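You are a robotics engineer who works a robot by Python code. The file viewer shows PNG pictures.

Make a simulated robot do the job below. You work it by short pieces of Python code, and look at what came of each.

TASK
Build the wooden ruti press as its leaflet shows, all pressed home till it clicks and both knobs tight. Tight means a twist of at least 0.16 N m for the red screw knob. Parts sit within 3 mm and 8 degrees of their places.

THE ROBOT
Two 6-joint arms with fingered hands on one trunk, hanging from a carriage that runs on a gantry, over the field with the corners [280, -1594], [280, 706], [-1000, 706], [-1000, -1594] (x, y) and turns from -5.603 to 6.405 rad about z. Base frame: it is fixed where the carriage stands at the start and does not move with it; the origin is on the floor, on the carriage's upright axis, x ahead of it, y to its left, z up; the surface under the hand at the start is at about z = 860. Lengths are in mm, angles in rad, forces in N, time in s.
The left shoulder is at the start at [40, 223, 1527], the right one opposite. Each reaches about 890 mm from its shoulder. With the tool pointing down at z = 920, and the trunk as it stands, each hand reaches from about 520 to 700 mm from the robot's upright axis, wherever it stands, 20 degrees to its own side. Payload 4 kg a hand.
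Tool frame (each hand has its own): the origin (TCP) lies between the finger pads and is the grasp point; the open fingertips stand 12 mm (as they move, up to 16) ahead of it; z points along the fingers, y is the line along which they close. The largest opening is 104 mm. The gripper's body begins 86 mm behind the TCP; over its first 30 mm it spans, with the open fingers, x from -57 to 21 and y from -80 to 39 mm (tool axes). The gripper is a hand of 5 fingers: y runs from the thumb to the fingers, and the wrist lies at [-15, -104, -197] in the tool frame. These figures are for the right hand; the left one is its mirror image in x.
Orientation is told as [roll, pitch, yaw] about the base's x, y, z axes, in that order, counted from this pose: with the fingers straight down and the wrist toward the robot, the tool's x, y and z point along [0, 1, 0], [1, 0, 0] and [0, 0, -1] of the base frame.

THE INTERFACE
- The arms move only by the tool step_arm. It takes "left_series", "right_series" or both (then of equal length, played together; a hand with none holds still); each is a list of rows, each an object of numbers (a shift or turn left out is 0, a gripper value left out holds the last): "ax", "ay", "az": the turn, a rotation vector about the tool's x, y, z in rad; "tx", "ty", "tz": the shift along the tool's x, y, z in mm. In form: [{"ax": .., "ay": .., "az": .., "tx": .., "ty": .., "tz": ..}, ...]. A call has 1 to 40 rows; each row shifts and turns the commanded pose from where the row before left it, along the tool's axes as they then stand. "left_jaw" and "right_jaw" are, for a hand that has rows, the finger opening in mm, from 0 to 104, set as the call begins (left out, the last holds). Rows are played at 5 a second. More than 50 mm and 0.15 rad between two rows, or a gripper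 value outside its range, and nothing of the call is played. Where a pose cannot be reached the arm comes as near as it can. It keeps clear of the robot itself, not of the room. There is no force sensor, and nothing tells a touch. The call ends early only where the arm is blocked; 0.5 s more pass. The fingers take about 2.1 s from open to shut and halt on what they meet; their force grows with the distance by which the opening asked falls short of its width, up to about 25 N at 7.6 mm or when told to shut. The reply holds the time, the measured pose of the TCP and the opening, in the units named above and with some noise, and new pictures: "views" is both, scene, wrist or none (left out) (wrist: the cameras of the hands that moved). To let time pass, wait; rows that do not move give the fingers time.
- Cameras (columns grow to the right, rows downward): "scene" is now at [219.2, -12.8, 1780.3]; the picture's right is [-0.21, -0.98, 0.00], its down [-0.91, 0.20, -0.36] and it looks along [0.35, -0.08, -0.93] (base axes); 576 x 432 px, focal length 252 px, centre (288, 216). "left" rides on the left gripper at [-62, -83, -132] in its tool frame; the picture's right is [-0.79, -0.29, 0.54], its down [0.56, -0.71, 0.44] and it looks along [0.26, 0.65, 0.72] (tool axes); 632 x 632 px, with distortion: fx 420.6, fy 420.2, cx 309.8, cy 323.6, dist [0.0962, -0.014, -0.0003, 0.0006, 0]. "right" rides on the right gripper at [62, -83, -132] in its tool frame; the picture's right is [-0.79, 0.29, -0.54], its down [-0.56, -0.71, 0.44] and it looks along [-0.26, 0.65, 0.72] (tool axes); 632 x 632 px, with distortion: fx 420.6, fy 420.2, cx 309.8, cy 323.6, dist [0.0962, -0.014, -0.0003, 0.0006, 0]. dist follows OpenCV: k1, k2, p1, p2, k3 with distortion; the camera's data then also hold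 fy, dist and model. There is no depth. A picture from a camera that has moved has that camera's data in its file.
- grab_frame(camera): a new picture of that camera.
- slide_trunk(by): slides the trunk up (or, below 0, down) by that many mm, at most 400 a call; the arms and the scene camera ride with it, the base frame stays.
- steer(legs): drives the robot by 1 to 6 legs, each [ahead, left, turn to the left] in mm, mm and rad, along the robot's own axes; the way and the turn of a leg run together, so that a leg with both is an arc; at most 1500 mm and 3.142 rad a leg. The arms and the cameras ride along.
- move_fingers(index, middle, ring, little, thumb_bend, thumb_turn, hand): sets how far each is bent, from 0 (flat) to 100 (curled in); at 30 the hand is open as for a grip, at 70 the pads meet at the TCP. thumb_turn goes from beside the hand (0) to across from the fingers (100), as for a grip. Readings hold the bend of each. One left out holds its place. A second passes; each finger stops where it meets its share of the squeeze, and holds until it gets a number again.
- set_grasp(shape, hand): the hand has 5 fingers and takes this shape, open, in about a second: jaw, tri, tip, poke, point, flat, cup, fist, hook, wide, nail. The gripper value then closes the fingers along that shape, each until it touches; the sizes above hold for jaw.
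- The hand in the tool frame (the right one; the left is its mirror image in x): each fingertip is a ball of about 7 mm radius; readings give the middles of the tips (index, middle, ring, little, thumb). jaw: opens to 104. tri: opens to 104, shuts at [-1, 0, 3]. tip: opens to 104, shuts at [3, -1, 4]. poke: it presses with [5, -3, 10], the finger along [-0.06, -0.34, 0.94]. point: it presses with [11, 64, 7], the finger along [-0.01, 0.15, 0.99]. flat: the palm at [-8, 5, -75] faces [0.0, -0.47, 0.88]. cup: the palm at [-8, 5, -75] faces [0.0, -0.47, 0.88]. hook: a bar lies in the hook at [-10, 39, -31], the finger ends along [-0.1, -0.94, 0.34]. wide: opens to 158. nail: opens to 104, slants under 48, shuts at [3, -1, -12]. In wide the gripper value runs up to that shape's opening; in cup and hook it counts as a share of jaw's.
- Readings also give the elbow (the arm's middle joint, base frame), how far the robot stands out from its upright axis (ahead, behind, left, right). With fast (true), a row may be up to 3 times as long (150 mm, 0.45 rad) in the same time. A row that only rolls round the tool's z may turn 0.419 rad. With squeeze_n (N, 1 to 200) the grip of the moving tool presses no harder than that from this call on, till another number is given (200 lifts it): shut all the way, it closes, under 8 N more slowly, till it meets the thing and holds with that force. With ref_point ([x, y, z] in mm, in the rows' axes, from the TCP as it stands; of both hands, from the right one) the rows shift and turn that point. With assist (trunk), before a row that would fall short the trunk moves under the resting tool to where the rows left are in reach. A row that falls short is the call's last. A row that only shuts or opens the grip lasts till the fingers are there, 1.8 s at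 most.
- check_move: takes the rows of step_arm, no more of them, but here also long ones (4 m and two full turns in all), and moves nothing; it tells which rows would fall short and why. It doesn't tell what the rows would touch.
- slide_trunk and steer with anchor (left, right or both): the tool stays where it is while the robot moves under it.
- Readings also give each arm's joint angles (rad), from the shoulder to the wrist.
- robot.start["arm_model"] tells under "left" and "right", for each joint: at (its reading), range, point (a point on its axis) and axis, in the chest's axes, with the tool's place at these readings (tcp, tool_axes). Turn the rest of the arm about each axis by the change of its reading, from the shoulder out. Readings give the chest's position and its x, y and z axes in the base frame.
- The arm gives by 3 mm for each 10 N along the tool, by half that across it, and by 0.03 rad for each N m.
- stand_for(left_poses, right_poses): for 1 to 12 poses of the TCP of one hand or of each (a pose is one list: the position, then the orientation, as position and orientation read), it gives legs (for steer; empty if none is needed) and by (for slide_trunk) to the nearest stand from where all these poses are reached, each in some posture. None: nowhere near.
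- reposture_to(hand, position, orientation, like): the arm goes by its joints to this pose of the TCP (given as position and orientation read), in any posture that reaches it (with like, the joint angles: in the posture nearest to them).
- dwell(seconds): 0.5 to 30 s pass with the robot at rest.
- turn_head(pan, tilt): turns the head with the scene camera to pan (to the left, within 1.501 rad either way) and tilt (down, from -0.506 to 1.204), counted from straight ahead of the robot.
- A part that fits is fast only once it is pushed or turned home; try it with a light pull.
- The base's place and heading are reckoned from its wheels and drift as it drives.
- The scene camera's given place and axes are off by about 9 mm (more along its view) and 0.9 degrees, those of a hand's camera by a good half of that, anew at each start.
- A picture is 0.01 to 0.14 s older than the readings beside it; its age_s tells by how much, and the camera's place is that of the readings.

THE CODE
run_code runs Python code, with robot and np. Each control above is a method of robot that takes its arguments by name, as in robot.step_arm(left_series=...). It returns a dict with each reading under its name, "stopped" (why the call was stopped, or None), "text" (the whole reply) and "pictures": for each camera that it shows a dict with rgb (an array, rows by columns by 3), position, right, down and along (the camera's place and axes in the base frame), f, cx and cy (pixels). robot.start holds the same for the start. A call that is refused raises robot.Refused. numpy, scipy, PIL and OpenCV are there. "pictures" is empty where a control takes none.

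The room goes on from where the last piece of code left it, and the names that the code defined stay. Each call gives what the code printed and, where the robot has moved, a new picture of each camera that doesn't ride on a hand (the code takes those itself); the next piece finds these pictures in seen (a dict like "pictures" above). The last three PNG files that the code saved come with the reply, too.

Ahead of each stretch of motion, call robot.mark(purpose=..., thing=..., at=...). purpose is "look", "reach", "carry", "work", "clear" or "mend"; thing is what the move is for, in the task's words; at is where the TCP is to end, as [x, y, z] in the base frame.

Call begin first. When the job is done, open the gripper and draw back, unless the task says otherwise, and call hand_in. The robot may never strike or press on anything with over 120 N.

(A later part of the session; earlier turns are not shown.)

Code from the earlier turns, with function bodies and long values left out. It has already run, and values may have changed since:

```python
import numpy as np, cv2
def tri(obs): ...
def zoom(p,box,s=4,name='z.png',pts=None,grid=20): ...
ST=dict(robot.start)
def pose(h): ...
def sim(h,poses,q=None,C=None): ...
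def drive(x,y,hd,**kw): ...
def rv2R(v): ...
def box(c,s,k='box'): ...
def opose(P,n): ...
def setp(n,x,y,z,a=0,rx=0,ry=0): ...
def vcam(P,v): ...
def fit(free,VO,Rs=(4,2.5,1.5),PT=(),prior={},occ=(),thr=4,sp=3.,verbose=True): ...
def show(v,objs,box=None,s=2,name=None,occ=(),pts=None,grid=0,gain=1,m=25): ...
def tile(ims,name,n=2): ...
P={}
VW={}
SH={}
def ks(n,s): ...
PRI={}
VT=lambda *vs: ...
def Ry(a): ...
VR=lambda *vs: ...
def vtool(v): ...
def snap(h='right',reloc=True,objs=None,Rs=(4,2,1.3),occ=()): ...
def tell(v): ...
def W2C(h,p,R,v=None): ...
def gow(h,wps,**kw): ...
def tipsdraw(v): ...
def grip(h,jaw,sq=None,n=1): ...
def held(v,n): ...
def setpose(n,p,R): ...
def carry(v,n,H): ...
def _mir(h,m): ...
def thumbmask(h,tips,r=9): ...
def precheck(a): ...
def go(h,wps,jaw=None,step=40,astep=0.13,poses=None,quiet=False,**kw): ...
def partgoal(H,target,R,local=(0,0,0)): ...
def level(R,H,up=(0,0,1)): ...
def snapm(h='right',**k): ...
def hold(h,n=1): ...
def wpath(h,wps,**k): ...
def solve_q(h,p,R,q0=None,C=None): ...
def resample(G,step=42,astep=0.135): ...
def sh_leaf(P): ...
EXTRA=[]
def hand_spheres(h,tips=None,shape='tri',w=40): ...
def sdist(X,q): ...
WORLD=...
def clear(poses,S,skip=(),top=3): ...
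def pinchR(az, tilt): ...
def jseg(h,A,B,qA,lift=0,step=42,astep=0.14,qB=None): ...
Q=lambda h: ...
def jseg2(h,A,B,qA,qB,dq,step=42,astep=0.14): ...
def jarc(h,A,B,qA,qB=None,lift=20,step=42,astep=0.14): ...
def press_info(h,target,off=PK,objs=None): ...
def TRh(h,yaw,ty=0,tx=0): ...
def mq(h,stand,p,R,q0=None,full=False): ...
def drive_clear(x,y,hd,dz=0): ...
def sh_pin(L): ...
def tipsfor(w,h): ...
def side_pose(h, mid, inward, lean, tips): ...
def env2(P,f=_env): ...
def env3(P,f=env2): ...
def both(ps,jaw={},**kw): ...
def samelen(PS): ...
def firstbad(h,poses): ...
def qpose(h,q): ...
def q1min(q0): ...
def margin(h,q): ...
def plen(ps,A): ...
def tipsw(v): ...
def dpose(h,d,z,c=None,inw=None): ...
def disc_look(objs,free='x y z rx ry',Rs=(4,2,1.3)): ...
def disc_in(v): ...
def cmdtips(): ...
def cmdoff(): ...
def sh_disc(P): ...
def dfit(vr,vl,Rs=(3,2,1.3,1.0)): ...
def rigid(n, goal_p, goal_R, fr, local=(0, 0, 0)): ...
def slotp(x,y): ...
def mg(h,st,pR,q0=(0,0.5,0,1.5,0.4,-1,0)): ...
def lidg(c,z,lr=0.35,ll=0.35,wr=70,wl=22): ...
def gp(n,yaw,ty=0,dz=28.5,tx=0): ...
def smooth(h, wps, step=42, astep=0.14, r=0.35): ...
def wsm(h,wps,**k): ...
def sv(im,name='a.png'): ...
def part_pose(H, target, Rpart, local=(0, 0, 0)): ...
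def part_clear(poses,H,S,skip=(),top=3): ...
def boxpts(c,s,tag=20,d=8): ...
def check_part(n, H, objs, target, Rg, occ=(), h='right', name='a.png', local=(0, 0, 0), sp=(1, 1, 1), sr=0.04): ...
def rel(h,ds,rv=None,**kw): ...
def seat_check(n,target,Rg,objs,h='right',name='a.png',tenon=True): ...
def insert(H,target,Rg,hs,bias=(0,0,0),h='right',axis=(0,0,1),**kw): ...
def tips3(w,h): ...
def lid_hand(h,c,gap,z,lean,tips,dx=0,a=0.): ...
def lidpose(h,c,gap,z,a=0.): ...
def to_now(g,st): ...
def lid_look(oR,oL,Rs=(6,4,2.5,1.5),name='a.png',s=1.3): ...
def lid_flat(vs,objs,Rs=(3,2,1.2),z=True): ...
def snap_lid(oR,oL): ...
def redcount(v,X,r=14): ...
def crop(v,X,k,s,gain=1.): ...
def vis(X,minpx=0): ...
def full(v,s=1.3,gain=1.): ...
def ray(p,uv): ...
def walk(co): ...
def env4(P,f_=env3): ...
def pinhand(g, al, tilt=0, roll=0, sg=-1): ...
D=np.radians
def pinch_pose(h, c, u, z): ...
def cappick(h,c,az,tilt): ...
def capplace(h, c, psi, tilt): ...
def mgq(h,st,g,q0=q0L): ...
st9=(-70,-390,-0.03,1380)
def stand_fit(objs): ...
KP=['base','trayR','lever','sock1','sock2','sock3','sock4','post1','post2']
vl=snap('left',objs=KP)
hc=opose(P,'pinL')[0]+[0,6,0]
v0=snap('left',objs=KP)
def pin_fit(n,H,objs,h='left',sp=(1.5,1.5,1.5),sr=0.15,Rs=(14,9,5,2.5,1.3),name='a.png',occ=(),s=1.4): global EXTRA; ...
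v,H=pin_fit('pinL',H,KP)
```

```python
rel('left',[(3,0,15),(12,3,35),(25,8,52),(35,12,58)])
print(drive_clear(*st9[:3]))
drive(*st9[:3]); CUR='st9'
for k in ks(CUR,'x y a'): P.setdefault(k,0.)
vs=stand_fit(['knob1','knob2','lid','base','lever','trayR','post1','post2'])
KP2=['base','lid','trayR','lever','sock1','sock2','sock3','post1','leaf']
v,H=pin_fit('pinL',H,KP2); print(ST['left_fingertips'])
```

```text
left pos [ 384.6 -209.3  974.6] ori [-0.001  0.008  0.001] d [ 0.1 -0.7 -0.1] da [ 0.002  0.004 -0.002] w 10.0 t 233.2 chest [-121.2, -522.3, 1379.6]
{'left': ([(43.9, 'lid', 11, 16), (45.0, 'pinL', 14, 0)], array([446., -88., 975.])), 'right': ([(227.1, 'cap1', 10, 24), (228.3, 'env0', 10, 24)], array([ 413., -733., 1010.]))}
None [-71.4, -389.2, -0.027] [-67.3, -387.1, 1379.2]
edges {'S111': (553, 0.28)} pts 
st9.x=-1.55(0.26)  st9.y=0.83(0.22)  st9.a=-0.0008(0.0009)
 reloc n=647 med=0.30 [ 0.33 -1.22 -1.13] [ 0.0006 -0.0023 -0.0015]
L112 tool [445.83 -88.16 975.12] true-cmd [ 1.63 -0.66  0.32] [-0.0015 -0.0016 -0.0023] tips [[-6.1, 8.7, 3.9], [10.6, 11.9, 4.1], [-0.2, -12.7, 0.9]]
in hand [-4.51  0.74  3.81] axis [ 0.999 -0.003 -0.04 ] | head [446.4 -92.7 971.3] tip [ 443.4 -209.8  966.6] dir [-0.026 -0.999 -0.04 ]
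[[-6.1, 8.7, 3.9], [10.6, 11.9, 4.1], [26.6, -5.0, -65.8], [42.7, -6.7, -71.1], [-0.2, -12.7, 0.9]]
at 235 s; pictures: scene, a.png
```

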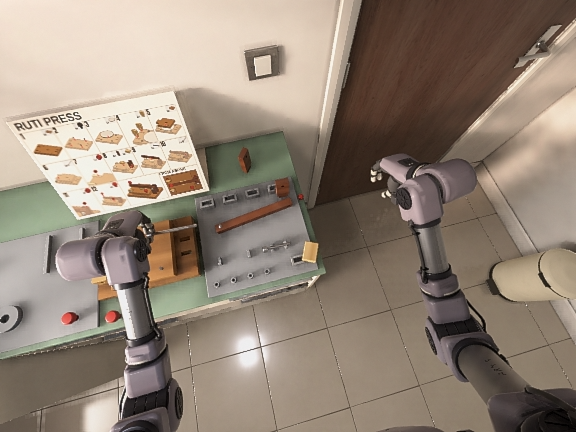

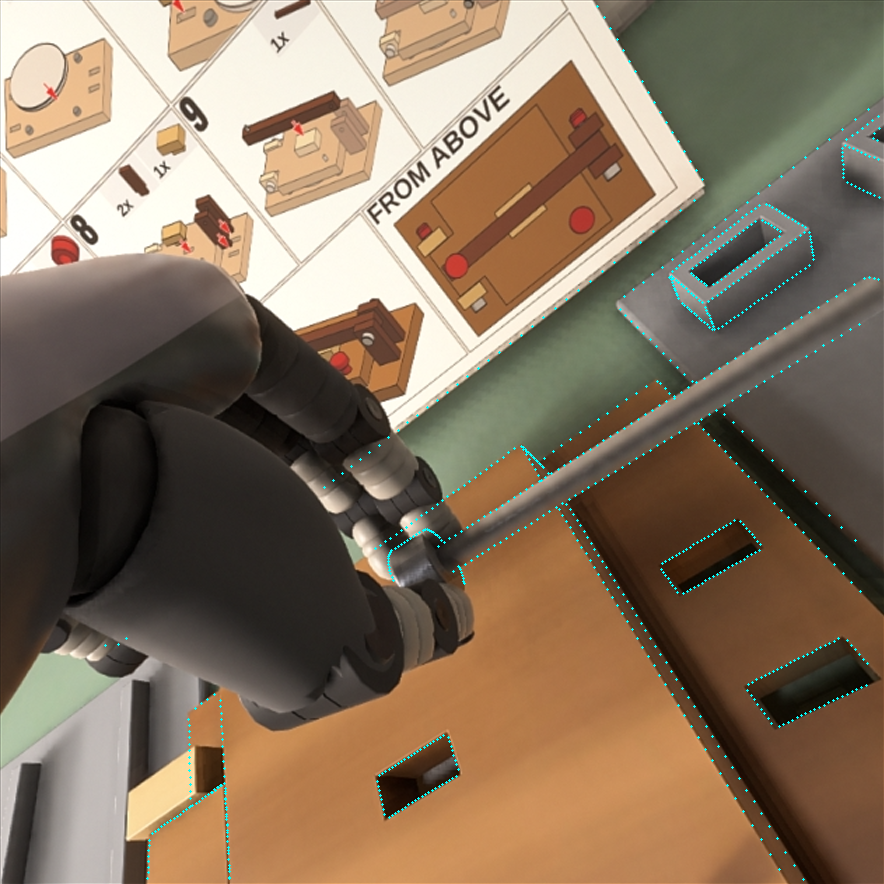

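```python
Hm=(np.array([-4.7,0.45,3.4]),None); ax_=np.array([0.999,-0.008,-0.047]); ax_/=np.linalg.norm(ax_)
def pinpose(g,al,tilt,roll,Hm,ax_,sg=-1):
    # tool pose that puts the head's centre at g, the pin at heading al, tip down by tilt
    _,Rf=pinhand((0,0,0),al,tilt,roll,sg); e=np.array([-sg,0,0.]); w=np.cross(e,ax_); Hr=rv2R(w/max(np.linalg.norm(w),1e-9)*np.arcsin(np.linalg.norm(w)))
    R=Rf@Hr.T; return np.array(g,float)-R@(Hm[0]+ax_*6),R
KF=np.array([(547,127,880.8,12,0),(546,126,880.8,36,0),(546,126,880.8,60,-0.1),(554,110,879.5,60,-0.17),(559,96,877,59,-0.22),(558,92,877,46,-0.22),(555,89,879,32,-0.2),(552,85,884,18,-0.12),(552,82,889,7,0)],float)
def rakekey(k,ztip=866.3): return k[:3],D(k[3]),np.arcsin((k[2]-ztip)/123.2),k[4]
fine=np.array([np.array([np.interp(t,np.arange(len(KF)),KF[:,j]) for j in range(5)]) for t in np.linspace(0,len(KF)-1,161)])
SL=hand_spheres('left',ST['left_fingertips'])
PINS=np.array([[*(Hm[0]-ax_*s),4,20] for s in np.arange(4,114,3)]+[[*(Hm[0]+ax_*6),10.5,21]])
for k in KF: 
    g=pinpose(*rakekey(k),Hm,ax_); print(k,clear(g,SL,skip=['pinL','cap2'],top=3),clear(g,PINS,skip=['pinL','cap2'],top=3))
for mu in(0,0.5,5):
    cpos=np.array([644.,26.]); prev=None; tr=[]
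    for k in fine:
        g,al,tl,_=rakekey(k); u=np.array([np.sin(al),-np.cos(al)]); n=np.array([np.cos(al),np.sin(al)]); r_=cpos-g[:2]; s=r_@u; d=r_@n
        if s<123.2*np.cos(tl)+0.0 and -13<d<0:
            dn=-13-d; pg,pal=prev; pu=np.array([np.sin(pal),-np.cos(pal)]); pn=np.array([np.cos(pal),np.sin(pal)])
            vt=((g[:2]+u*s-n*4)-(pg+pu*s-pn*4))@u
            cpos=cpos+n*dn+u*np.clip(vt,-mu*abs(dn),mu*abs(dn))
        prev=(g[:2],al); tr.append((cpos.copy(),s,np.hypot(max(s-122,0),d)))
    print(mu,[(t[0].round().tolist(),round(t[1])) for t in tr[80::20]],'entry gap',round(min(t[2] for t in tr[:60])-13,1))
```

```text
[547.  127.  880.8  12.    0. ] [(4.3, 'env3', 10, 0), (8.2, 'base', 14, 0), (13.8, 'leaf', 0, 0)] [(2.3, 'env3', 21, 0), (21.8, 'leaf', 20, 0), (26.2, 'base', 21, 0)]
[546.  126.  880.8  36.    0. ] [(4.3, 'env3', 10, 0), (7.3, 'base', 14, 0), (14.5, 'leaf', 0, 0)] [(2.3, 'env3', 21, 0), (7.4, 'leaf', 20, 0), (24.9, 'base', 21, 0)]
[ 5.460e+02  1.260e+02  8.808e+02  6.000e+01 -1.000e-01] [(5.1, 'env3', 10, 0), (12.3, 'base', 14, 0), (19.2, 'leaf', 0, 0)] [(1.4, 'env12', 20, 0), (4.7, 'leaf', 20, 0), (24.9, 'base', 21, 0)]
[ 5.540e+02  1.100e+02  8.795e+02  6.000e+01 -1.700e-01] [(5.8, 'env3', 11, 0), (12.7, 'leaf', 10, 0), (16.8, 'base', 4, 0)] [(1.1, 'env12', 20, 0), (4.4, 'leaf', 20, 0), (28.1, 'base', 21, 0)]
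[ 5.59e+02  9.60e+01  8.77e+02  5.90e+01 -2.20e-01] [(7.2, 'env3', 11, 0), (7.9, 'leaf', 10, 0), (17.2, 'lid', 4, 0)] [(2.3, 'env12', 20, 0), (5.4, 'leaf', 20, 0), (33.0, 'base', 21, 0)]
[ 5.58e+02  9.20e+01  8.77e+02  4.60e+01 -2.20e-01] [(7.0, 'lid', 4, 0), (7.5, 'leaf', 10, 0), (8.2, 'env12', 10, 0)] [(2.8, 'env0', 20, 0), (6.0, 'leaf', 20, 0), (32.1, 'base', 21, 0)]
[ 5.55e+02  8.90e+01  8.79e+02  3.20e+01 -2.00e-01] [(2.6, 'lid', 4, 0), (5.8, 'base', 4, 0), (10.1, 'leaf', 10, 0)] [(2.8, 'env0', 20, 0), (6.9, 'leaf', 20, 0), (29.1, 'base', 21, 0)]
[ 5.52e+02  8.50e+01  8.84e+02  1.80e+01 -1.20e-01] [(7.5, 'base', 14, 0), (7.5, 'lid', 4, 0), (13.6, 'leaf', 0, 0)] [(3.0, 'env0', 20, 0), (12.0, 'leaf', 20, 0), (26.1, 'base', 21, 0)]
[552.  82. 889.   7.   0.] [(12.7, 'base', 14, 0), (14.2, 'leaf', 0, 0), (14.4, 'lid', 4, 0)] [(3.3, 'env0', 20, 0), (25.1, 'leaf', 20, 0), (26.1, 'base', 21, 0)]
0 [([644.0, 26.0], 109), ([628.0, 6.0], 110), ([604.0, -13.0], 113), ([575.0, -27.0], 113), ([553.0, -32.0], 113)] entry gap 5.0
0.5 [([644.0, 26.0], 109), ([629.0, 6.0], 111), ([604.0, -14.0], 113), ([575.0, -29.0], 115), ([553.0, -36.0], 117)] entry gap 5.0
5 [([644.0, 26.0], 109), ([629.0, 6.0], 111), ([604.0, -14.0], 113), ([575.0, -29.0], 115), ([553.0, -36.0], 117)] entry gap 5.0
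at 235 s; pictures: none, as the robot has not moved
```

```python
KF=np.array([(546,127,880.5,12,0),(544,127,880.5,34,0),(543,126,880.3,55,-0.08),(547,106,879,64,-0.15),(555,96,875.7,63,-0.2),(560,92,875.5,58,-0.2),(559,88,876,46,-0.17),(557,84,879,32,-0.1),(553,80,884,18,-0.05),(552,77,889,7,0)],float)
def rakekey(k,ztip=865.4): return k[:3],D(k[3]),np.arcsin((k[2]-ztip)/123.2),k[4]
fine=np.array([np.array([np.interp(t,np.arange(len(KF)),KF[:,j]) for j in range(5)]) for t in np.linspace(0,len(KF)-1,91)])
G=[pinpose(*rakekey(k),Hm,ax_) for k in fine]
print(clear(G,SL,skip=['pinL','cap2'],top=5),clear(G,PINS,skip=['pinL','cap2'],top=4),clear(G[:40],PINS,skip=[n_ for n_ in WORLD if n_!='cap2'],top=1))
print(sim('left',[W2C('left',*g) for g in G[::5]],q=solve_q('left',*G[0])))
gA=G[0]; gA2=pinpose(KF[0][:3]+[0,0,14],*rakekey(KF[0])[1:],Hm,ax_)
ps=wsm('left',[(gA[0]+[-12,-25,88],gA[1]),(gA[0]+[0,0,55],gA[1]),gA2],step=32)
print(len(ps),clear(ps,SL,skip=['pinL']),clear(ps,PINS,skip=['pinL']),sim('left',ps))
```

```text
[(4.0, 'env3', 10, 0), (5.3, 'base', 14, 8), (5.5, 'leaf', 0, 60), (7.9, 'lid', 4, 80), (25.5, 'cheek1', 4, 0)] [(1.4, 'env3', 21, 23), (5.7, 'leaf', 20, 29), (20.0, 'base', 21, 26), (44.0, 'lid', 21, 90)] [(9.5, 'cap2', 20, 39)]
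{'margin': np.float64(0.46), 'err': np.float64(0.0), 'jump': np.float64(0.26), 'q': array([ 0.44,  0.34,  0.  ,  1.14,  0.16, -0.96,  0.  ])}
9 [(15.2, 'base', 14, 8), (17.0, 'env17', 11, 8), (23.4, 'leaf', 0, 8)] [(15.5, 'env0', 20, 8), (17.2, 'leaf', 20, 8), (25.0, 'base', 21, 8)] {'margin': np.float64(0.43), 'err': np.float64(0.0), 'jump': np.float64(0.14), 'q': array([ 0.47,  0.44,  0.  ,  1.07,  0.3 , -0.93,  0.03])}
at 235 s; pictures: none, as the robot has not moved
```

```python
robot.mark(purpose='carry',thing='long pin (to rake out the red cap)',at=gA[0].round().tolist())
go('left',None,poses=ps)
KP3=['base','lid','leaf','cheek1','trayR','sock1','post1']
v,H=pin_fit('pinL',H,KP3); print(ST['left_fingertips'])
```

```text
left pos [543.9 125.6 895.6] ori [0.082 0.003 0.206] d [-0.4 -0.5 -1.6] da [0.004 0.002 0.002] w 10.0 t 237.5 chest [-67.2, -386.8, 1379.2]
 reloc n=70 med=0.15 [ 0.69 -0.12 -0.25] [ 0.0003 -0.0007 -0.0008]
L113 tool [546.53 128.23 896.67] true-cmd [ 2.25  2.14 -0.52] [0.0009 0.0015 0.0009] tips [[-6.1, 8.7, 3.9], [10.6, 11.9, 4.1], [-0.2, -12.7, 0.9]]
in hand [-4.8   0.75  3.83] axis [ 0.999 -0.002 -0.041] | head [548.2 124.  892.5] tip [572.   10.1 878.4] dir [ 0.204 -0.972 -0.12 ]
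[[-6.1, 8.7, 3.9], [10.6, 11.9, 4.1], [26.6, -5.0, -65.8], [42.7, -6.7, -71.1], [-0.2, -12.7, 0.9]]
at 238 s; pictures: scene, a.png
```

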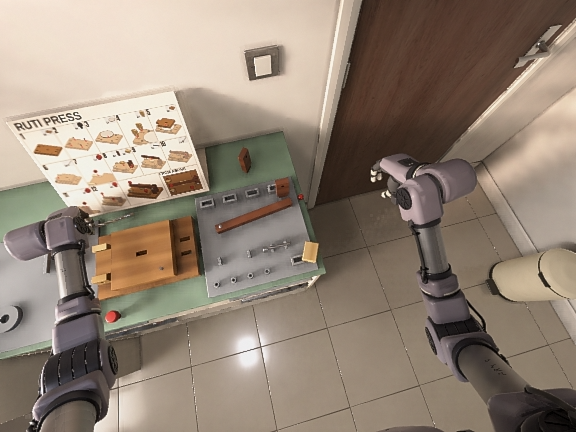

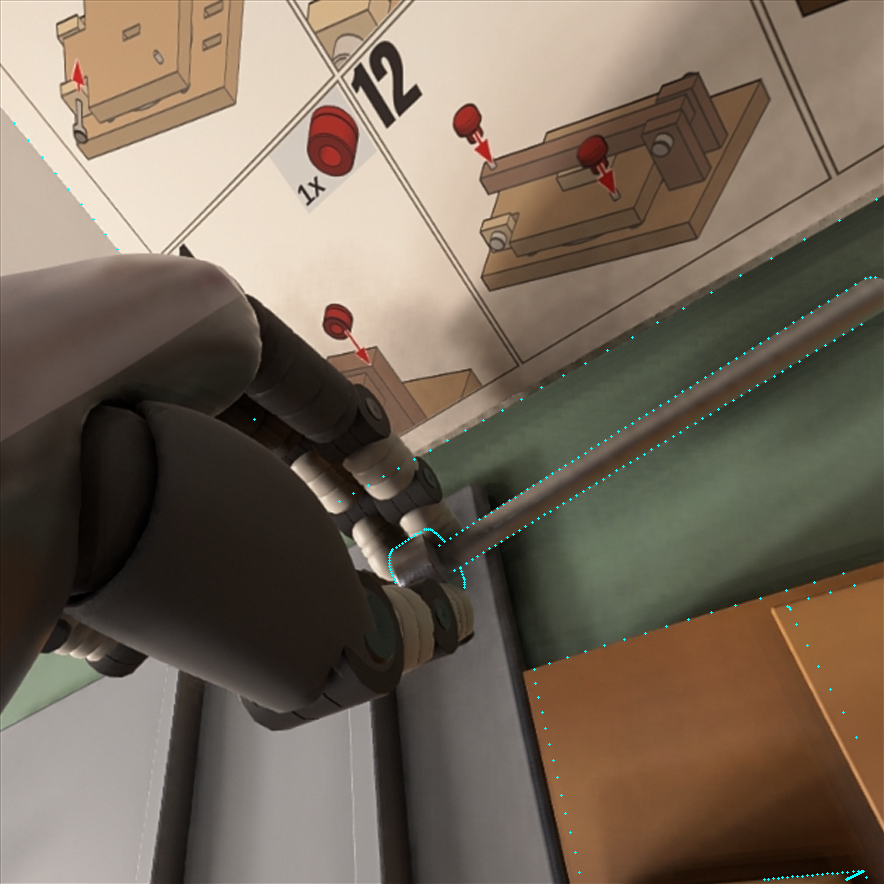

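```python
def refit(v,objs,occ=(),st=2.5,Rs=(12,8,5,3,1.5),sr=0.003):
    for i_ in range(3): PRI[v+'.t%d'%i_]=(0,st); PRI[v+'.r%d'%i_]=(0,sr)
    fit(VT(v)+VR(v),{v:objs},Rs=Rs,sp=2,prior=PRI,occ=occ); tell(v)
P[v+'.t1']=-3.0
refit(v,KP3,occ=['pinL'])
carry(v,'pinL',H); show(v,KP3+['pinL'],s=1.4,name='a.png')
print({w:np.round([P[k] for k in VT(w)],1).tolist() for w in VW if VW[w]['cam']=='left'})
```

```text
edges {'L113': (104, 0.24)} pts 
L113.t0=0.64(0.18)  L113.t1=-1.77(0.19)  L113.t2=-0.25(0.17)  L113.r0=-0.0048(0.0017)  L113.r1=-0.0007(0.0015)  L113.r2=-0.0025(0.0017)
L113 tool [546.62 125.85 896.23] true-cmd [ 2.34 -0.23 -0.96] [-0.0041  0.0016 -0.0008] tips [[-6.1, 8.7, 3.9], [10.6, 11.9, 4.1], [-0.2, -12.7, 0.9]]
{'L47': [0.7, -0.4, -0.2], 'L50': [-0.7, 0.5, -0.1], 'L54': [0.3, -0.3, 0.5], 'L56': [0.4, -1.1, -0.0], 'L58': [-0.5, -1.5, 0.9], 'L60': [-0.0, -0.0, 0.8], 'L62': [-1.5, 0.0, -0.8], 'L65': [-0.1, -1.4, -0.2], 'L67': [-0.6, -1.7, -0.4], 'L69': [-0.8, -1.3, -0.3], 'L88': [1.2, -0.4, -0.3], 'L90': [0.2, -1.5, -0.0], 'L92': [0.6, -0.0, 1.0], 'L95': [0.7, -3.1, 0.2], 'L97': [0.8, -2.9, 0.2], 'L99': [0.3, -2.6, 1.2], 'L101': [-0.1, -2.7, -0.5], 'L103': [-0.3, -1.9, -0.0], 'L105': [1.9, -2.1, -0.3], 'L107': [1.3, -1.7, -1.2], 'L108': [0.6, -1.5, 0.3], 'L109': [1.2, -0.6, 0.6], 'L110': [0.6, -1.3, 0.1], 'L112': [0.3, -1.2, -1.1], 'L113': [0.6, -1.8, -0.2]}
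at 238 s; pictures: a.png
```

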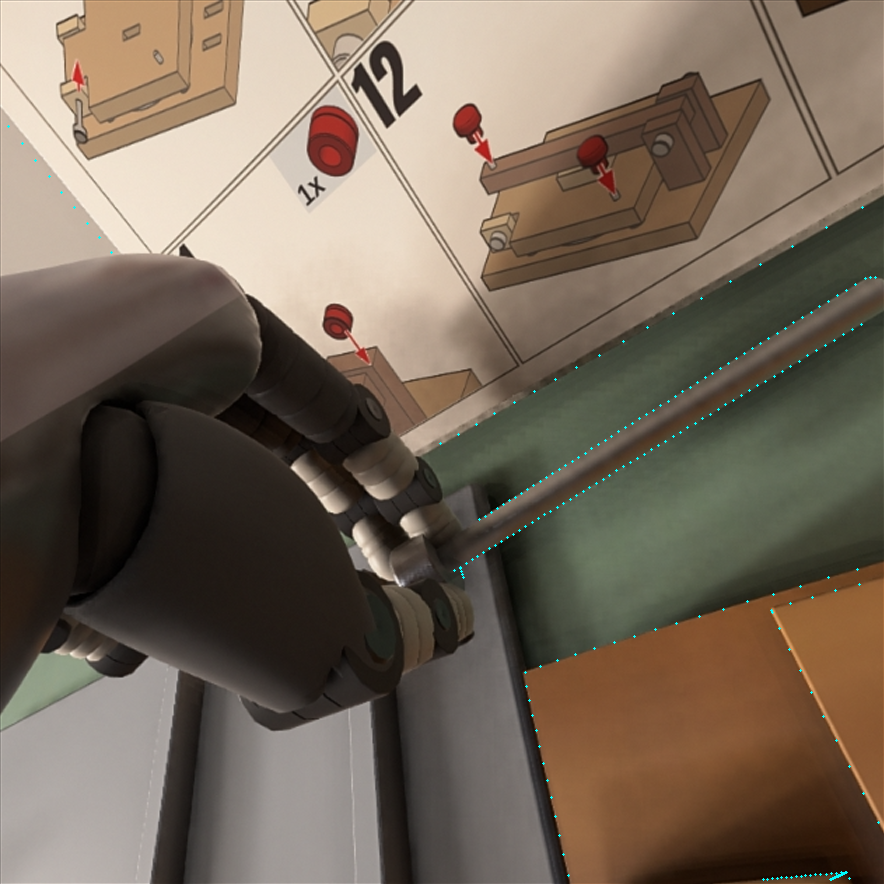

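```python
Hm=(np.array([-4.7,0.6,3.6]),None); ax_=np.array([0.999,-0.005,-0.044]); ax_/=np.linalg.norm(ax_)
G=[W2C('left',*pinpose(*rakekey(k),Hm,ax_)) for k in fine]
ps=[(G[0][0]+[0,0,7],G[0][1]),(G[0][0]+[0,0,2],G[0][1]),G[0]]+resample(G[:41],9,0.1)+resample(G[40:],6,0.07)
print(len(ps))
robot.mark(purpose='work',thing='red cap under the leaflet shelf',at=G[-1][0].round().tolist())
go('left',None,poses=ps)
WORLD.remove('pinL')
v=snap('left',reloc=False); P[v+'.t1']=-1.5; refit(v,['base','lid','leaf','trayR','sock1'],Rs=(6,4,2,1.3),st=2,sr=0.002)
carry(v,'pinL',H); setp('cap2',553,-35,860); show(v,['base','lid','leaf','pinL','cap2'],s=1.5,name='a.png')
```

```text
30
left pos [551.   74.8 892.4] ori [ 0.149 -0.004  0.113] d [ 1.7 -0.6 -0.7] da [-0.003 -0.003 -0.005] w 9.5 t 244.0 chest [-67.2, -386.9, 1379.2]
L114 tool [550.89  75.29 894.24] true-cmd [ 1.59 -0.12  1.17] [-0.0023 -0.0025 -0.0052] tips [[-5.9, 6.4, 3.1], [10.1, 12.0, 3.5], [3.2, -12.9, 1.0]]
edges {'L114': (78, 0.35)} pts 
L114.t0=0.49(0.15)  L114.t1=-1.62(0.36)  L114.t2=-0.76(0.40)  L114.r0=-0.0021(0.0016)  L114.r1=-0.0001(0.0015)  L114.r2=-0.0012(0.0012)
L114 tool [551.5   73.33 893.31] true-cmd [ 2.19 -2.07  0.24] [-0.0044 -0.0027 -0.0063] tips [[-5.9, 6.4, 3.1], [10.1, 12.0, 3.5], [3.2, -12.9, 1.0]]
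at 244 s; pictures: scene, a.png
```

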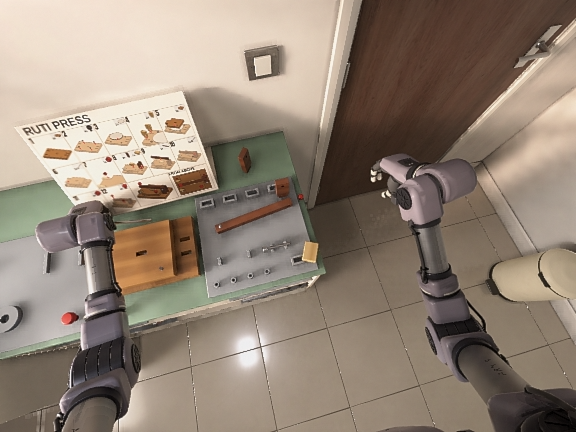

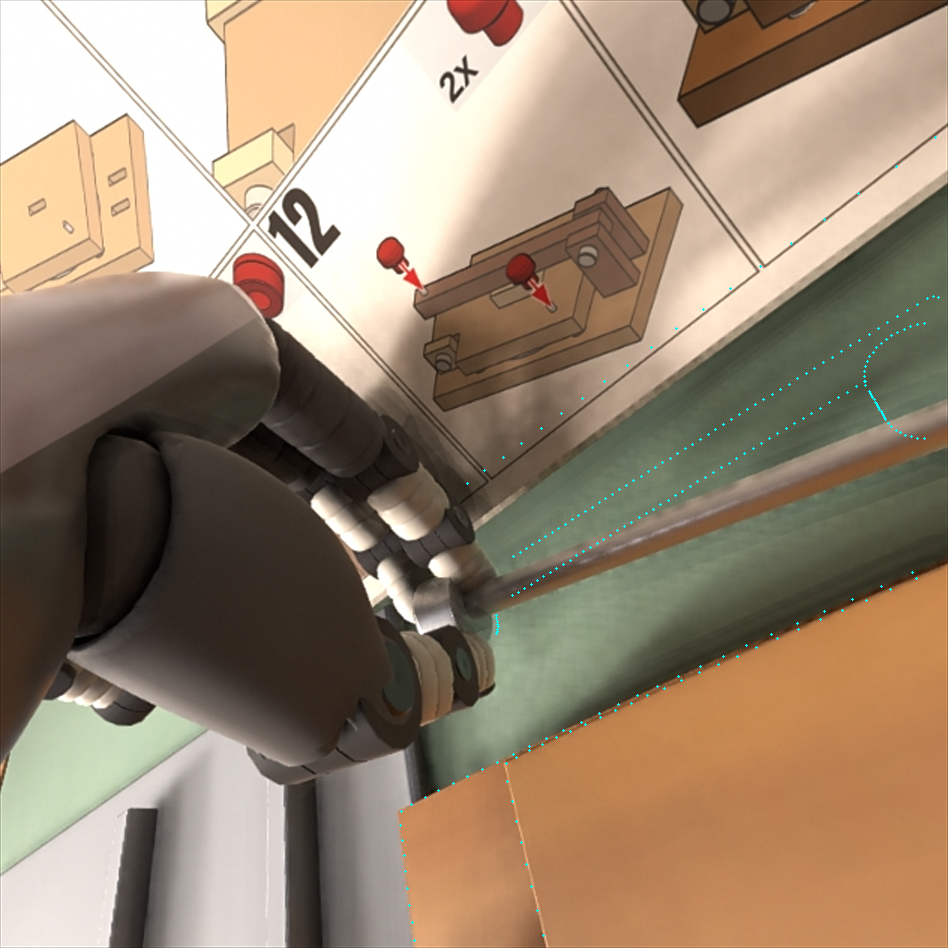

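```python
vs=snap('scene'); leaf0=[P[k] for k in ks('leaf','x y z a rx ry')]
tile([zoom(VW[w]['pic'],(0,80,290,300),s=2.9,grid=20) for w in('S111',vs)],'a.png',2)
P['leaf.y']-=22; P['leaf.x']-=8
fit(ks('leaf','x y z a rx ry'),{vs:['leaf'],v:['leaf']},Rs=(16,10,6,3,1.5),sp=3,prior={'leaf.z':(885,5),'leaf.rx':(0,0.05),'leaf.ry':(leaf0[5],0.05)})
print(np.round(leaf0,3))
tile([show(vs,['leaf'],box=(0,80,290,300),s=2.9),show(v,['leaf'],s=1.01)],'b.png',2)
```

```text
edges {'S115': (196, 0.24), 'L114': (18, 0.44)} pts 
leaf.x=589.32(0.97)  leaf.y=-62.65(0.89)  leaf.z=870.61(1.12)  leaf.a=0.0247(0.0030)  leaf.rx=0.0238(0.0085)  leaf.ry=-0.9986(0.0072)
[ 5.89040e+02 -3.58430e+01  8.85205e+02 -8.00000e-03  0.00000e+00
 -9.30000e-01]
at 244 s; pictures: z.png, a.png, b.png
```

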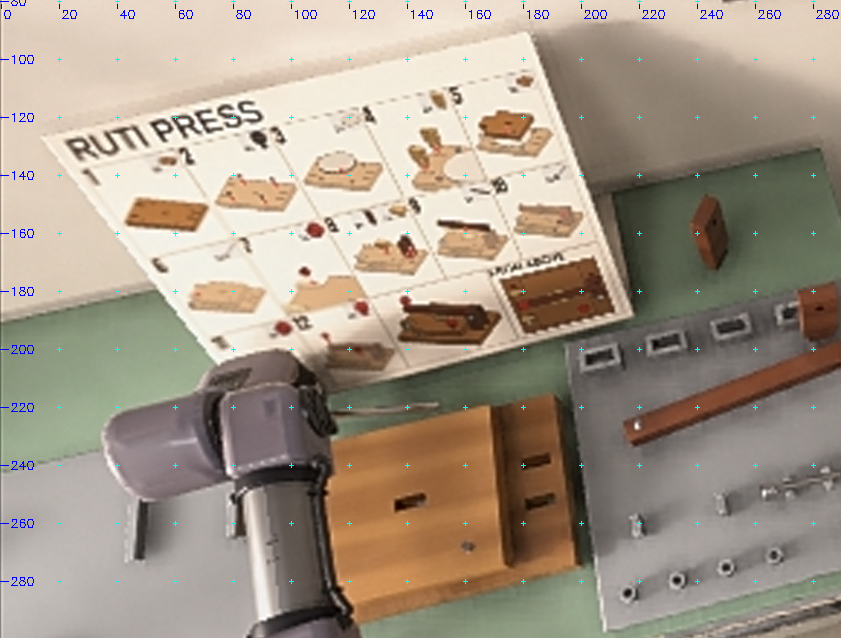

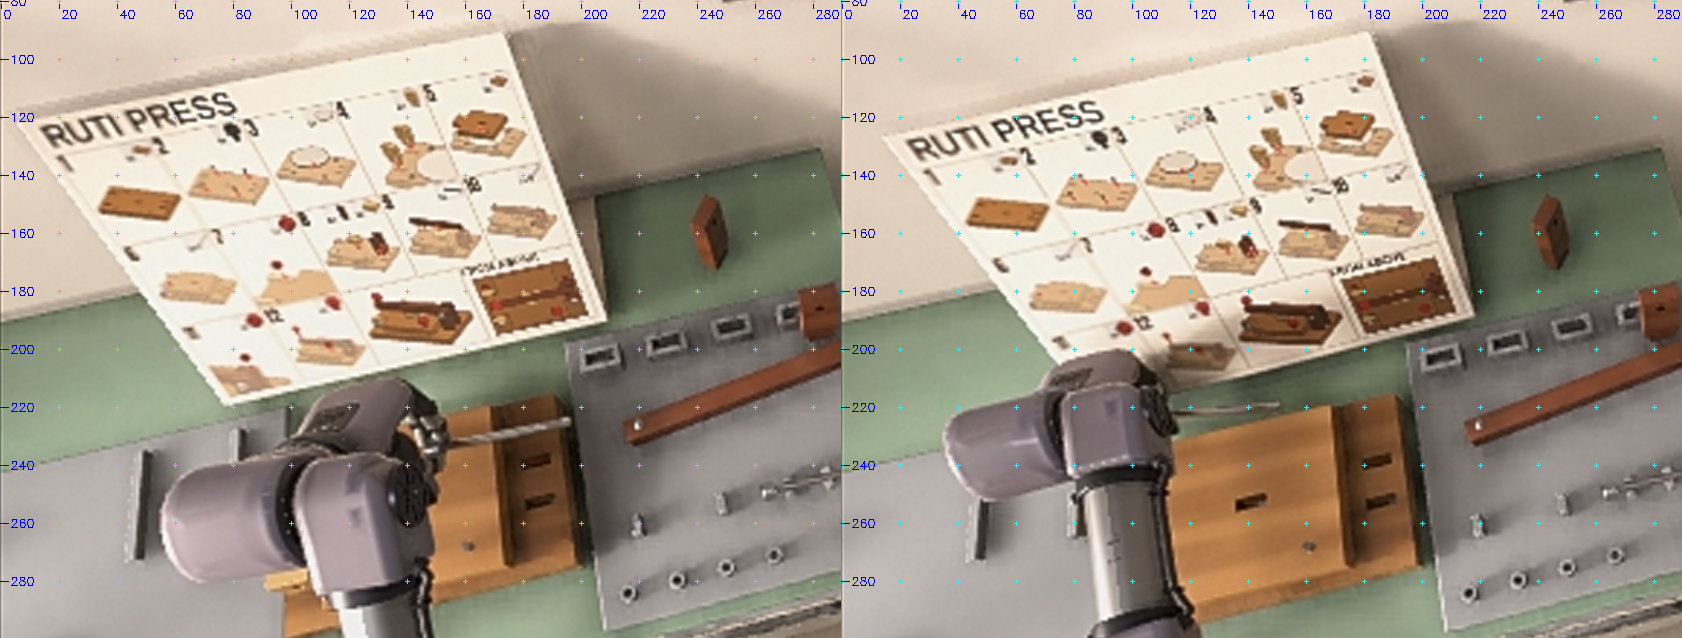

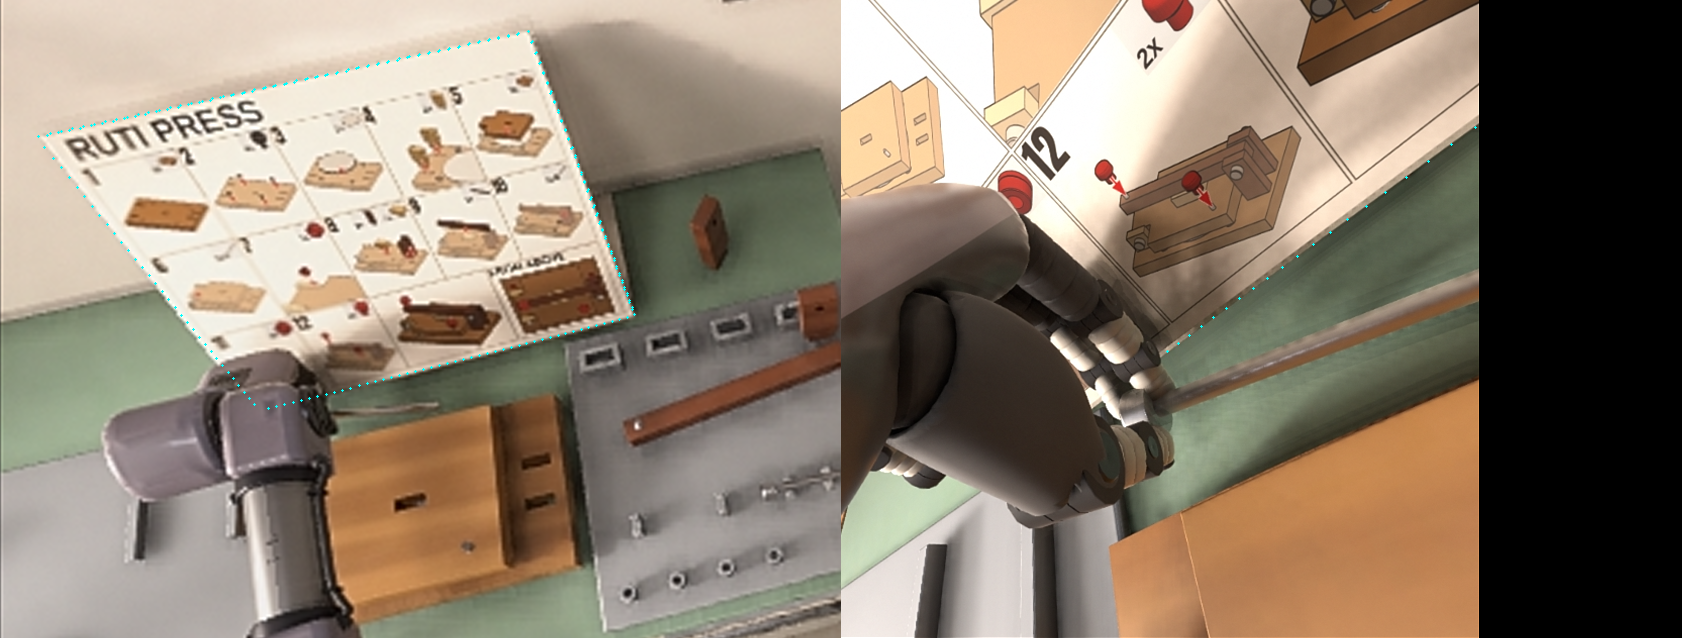

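```python
leaf1=[P[k] for k in ks('leaf','x y z a rx ry')]
setp('leaf',*leaf0)
tile([show('L88',['leaf'],box=(400,120,632,380),s=3.4),show('L90',['leaf'],box=(400,20,632,280),s=3.4),show('R48',['leaf'],box=(360,0,592,260),s=3.4),show('R87',['leaf'],box=(80,80,312,340),s=3.4)],'a.png',2)
```

```text
at 244 s; pictures: a.png
```

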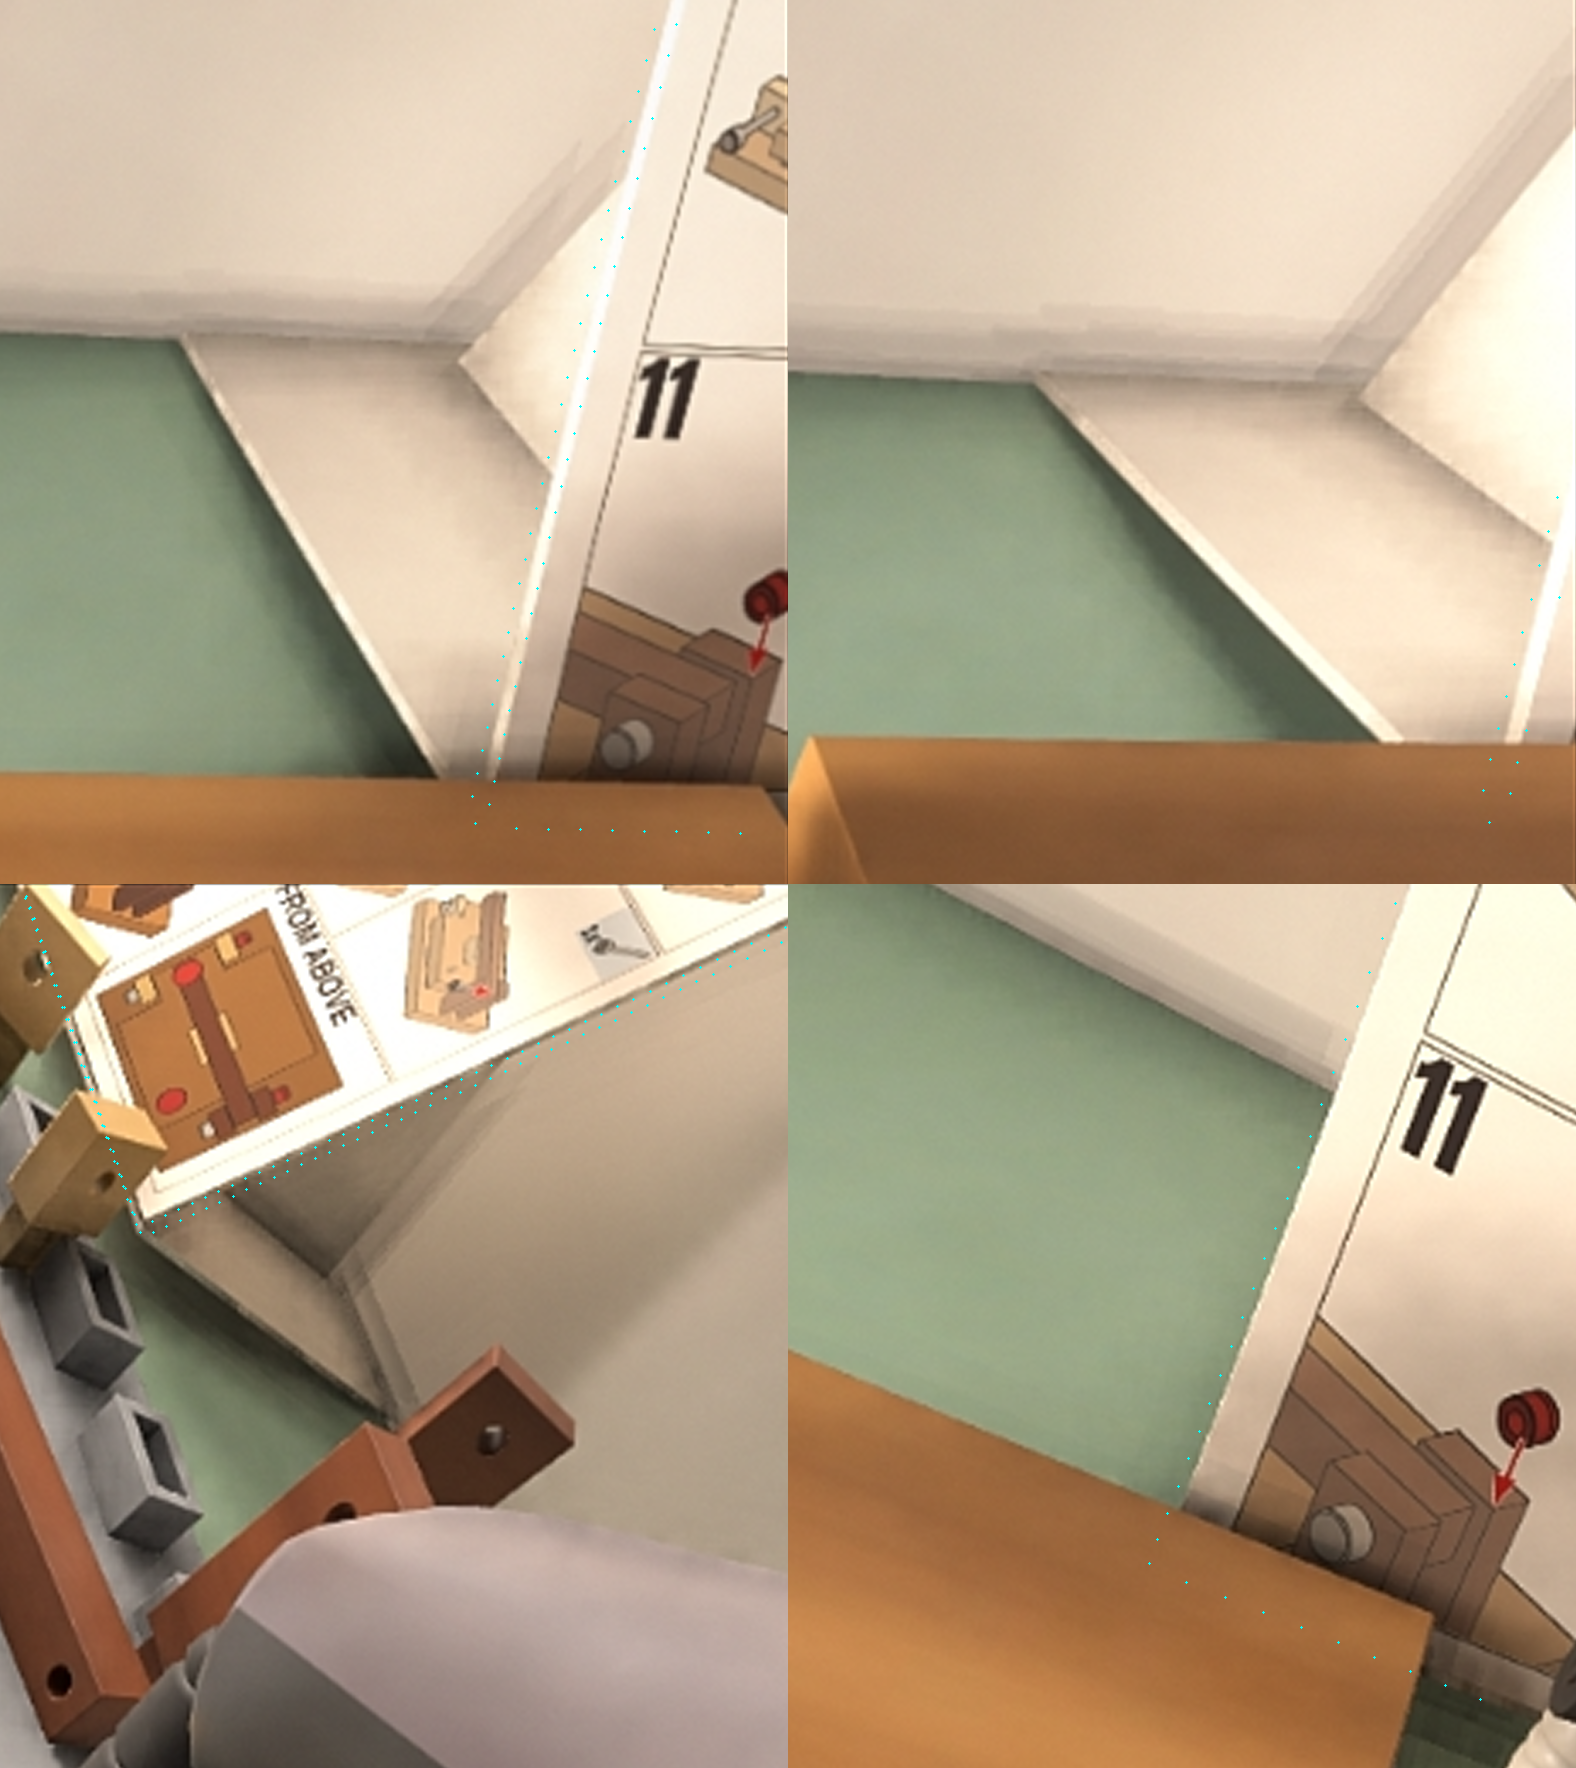

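```python
print(tri([(vcam(P,'L88'),(453.2,219.4)),(vcam(P,'L90'),(471.2,130))]))
P.update(bpL=172.,bpW=420.,bpT=3.,bpa=1.047,bpo=-1.0,bpz=-3.,fw=420.,fh=297.,ft=3.)
def sh_leaf(P):
    a_=P['bpa']; Rb=Ry(a_); o=[box((P['fh']/2,0,-P['ft']/2),(P['fh'],P['fw'],P['ft']))]
    b_=box(np.array([P['bpo'],0,P['bpz']])+Rb@np.array([P['bpL']/2,0,-P['bpT']/2]),(P['bpL'],P['bpW'],P['bpT'])); b_['R']=Rb; return o+[b_]
print(box((0,0,0),(1,1,1)))
SH['leaf']=sh_leaf; setp('leaf',*leaf0)
VLf=['L88','L90','R48','R87','L99','L97','R98','R6','R74','L112','S111','S106','S86','S71']
tile([show('L88',['leaf'],box=(400,120,632,380),s=3.4),show('L90',['leaf'],box=(400,20,632,280),s=3.4),show('R48',['leaf'],box=(360,0,592,260),s=3.4),show('S111',['leaf'],box=(0,50,232,310),s=3.4)],'a.png',2)
```

```text
(array([780.99394227, 173.81436796, 861.72421125]), [array([-1.1, -0.4]), array([1.3, 0.4])])
{'k': 'box', 'c': array([0., 0., 0.]), 'R': array([[1., 0., 0.],
       [0., 1., 0.],
       [0., 0., 1.]]), 'h': array([0.5, 0.5, 0.5])}
at 244 s; pictures: a.png
```

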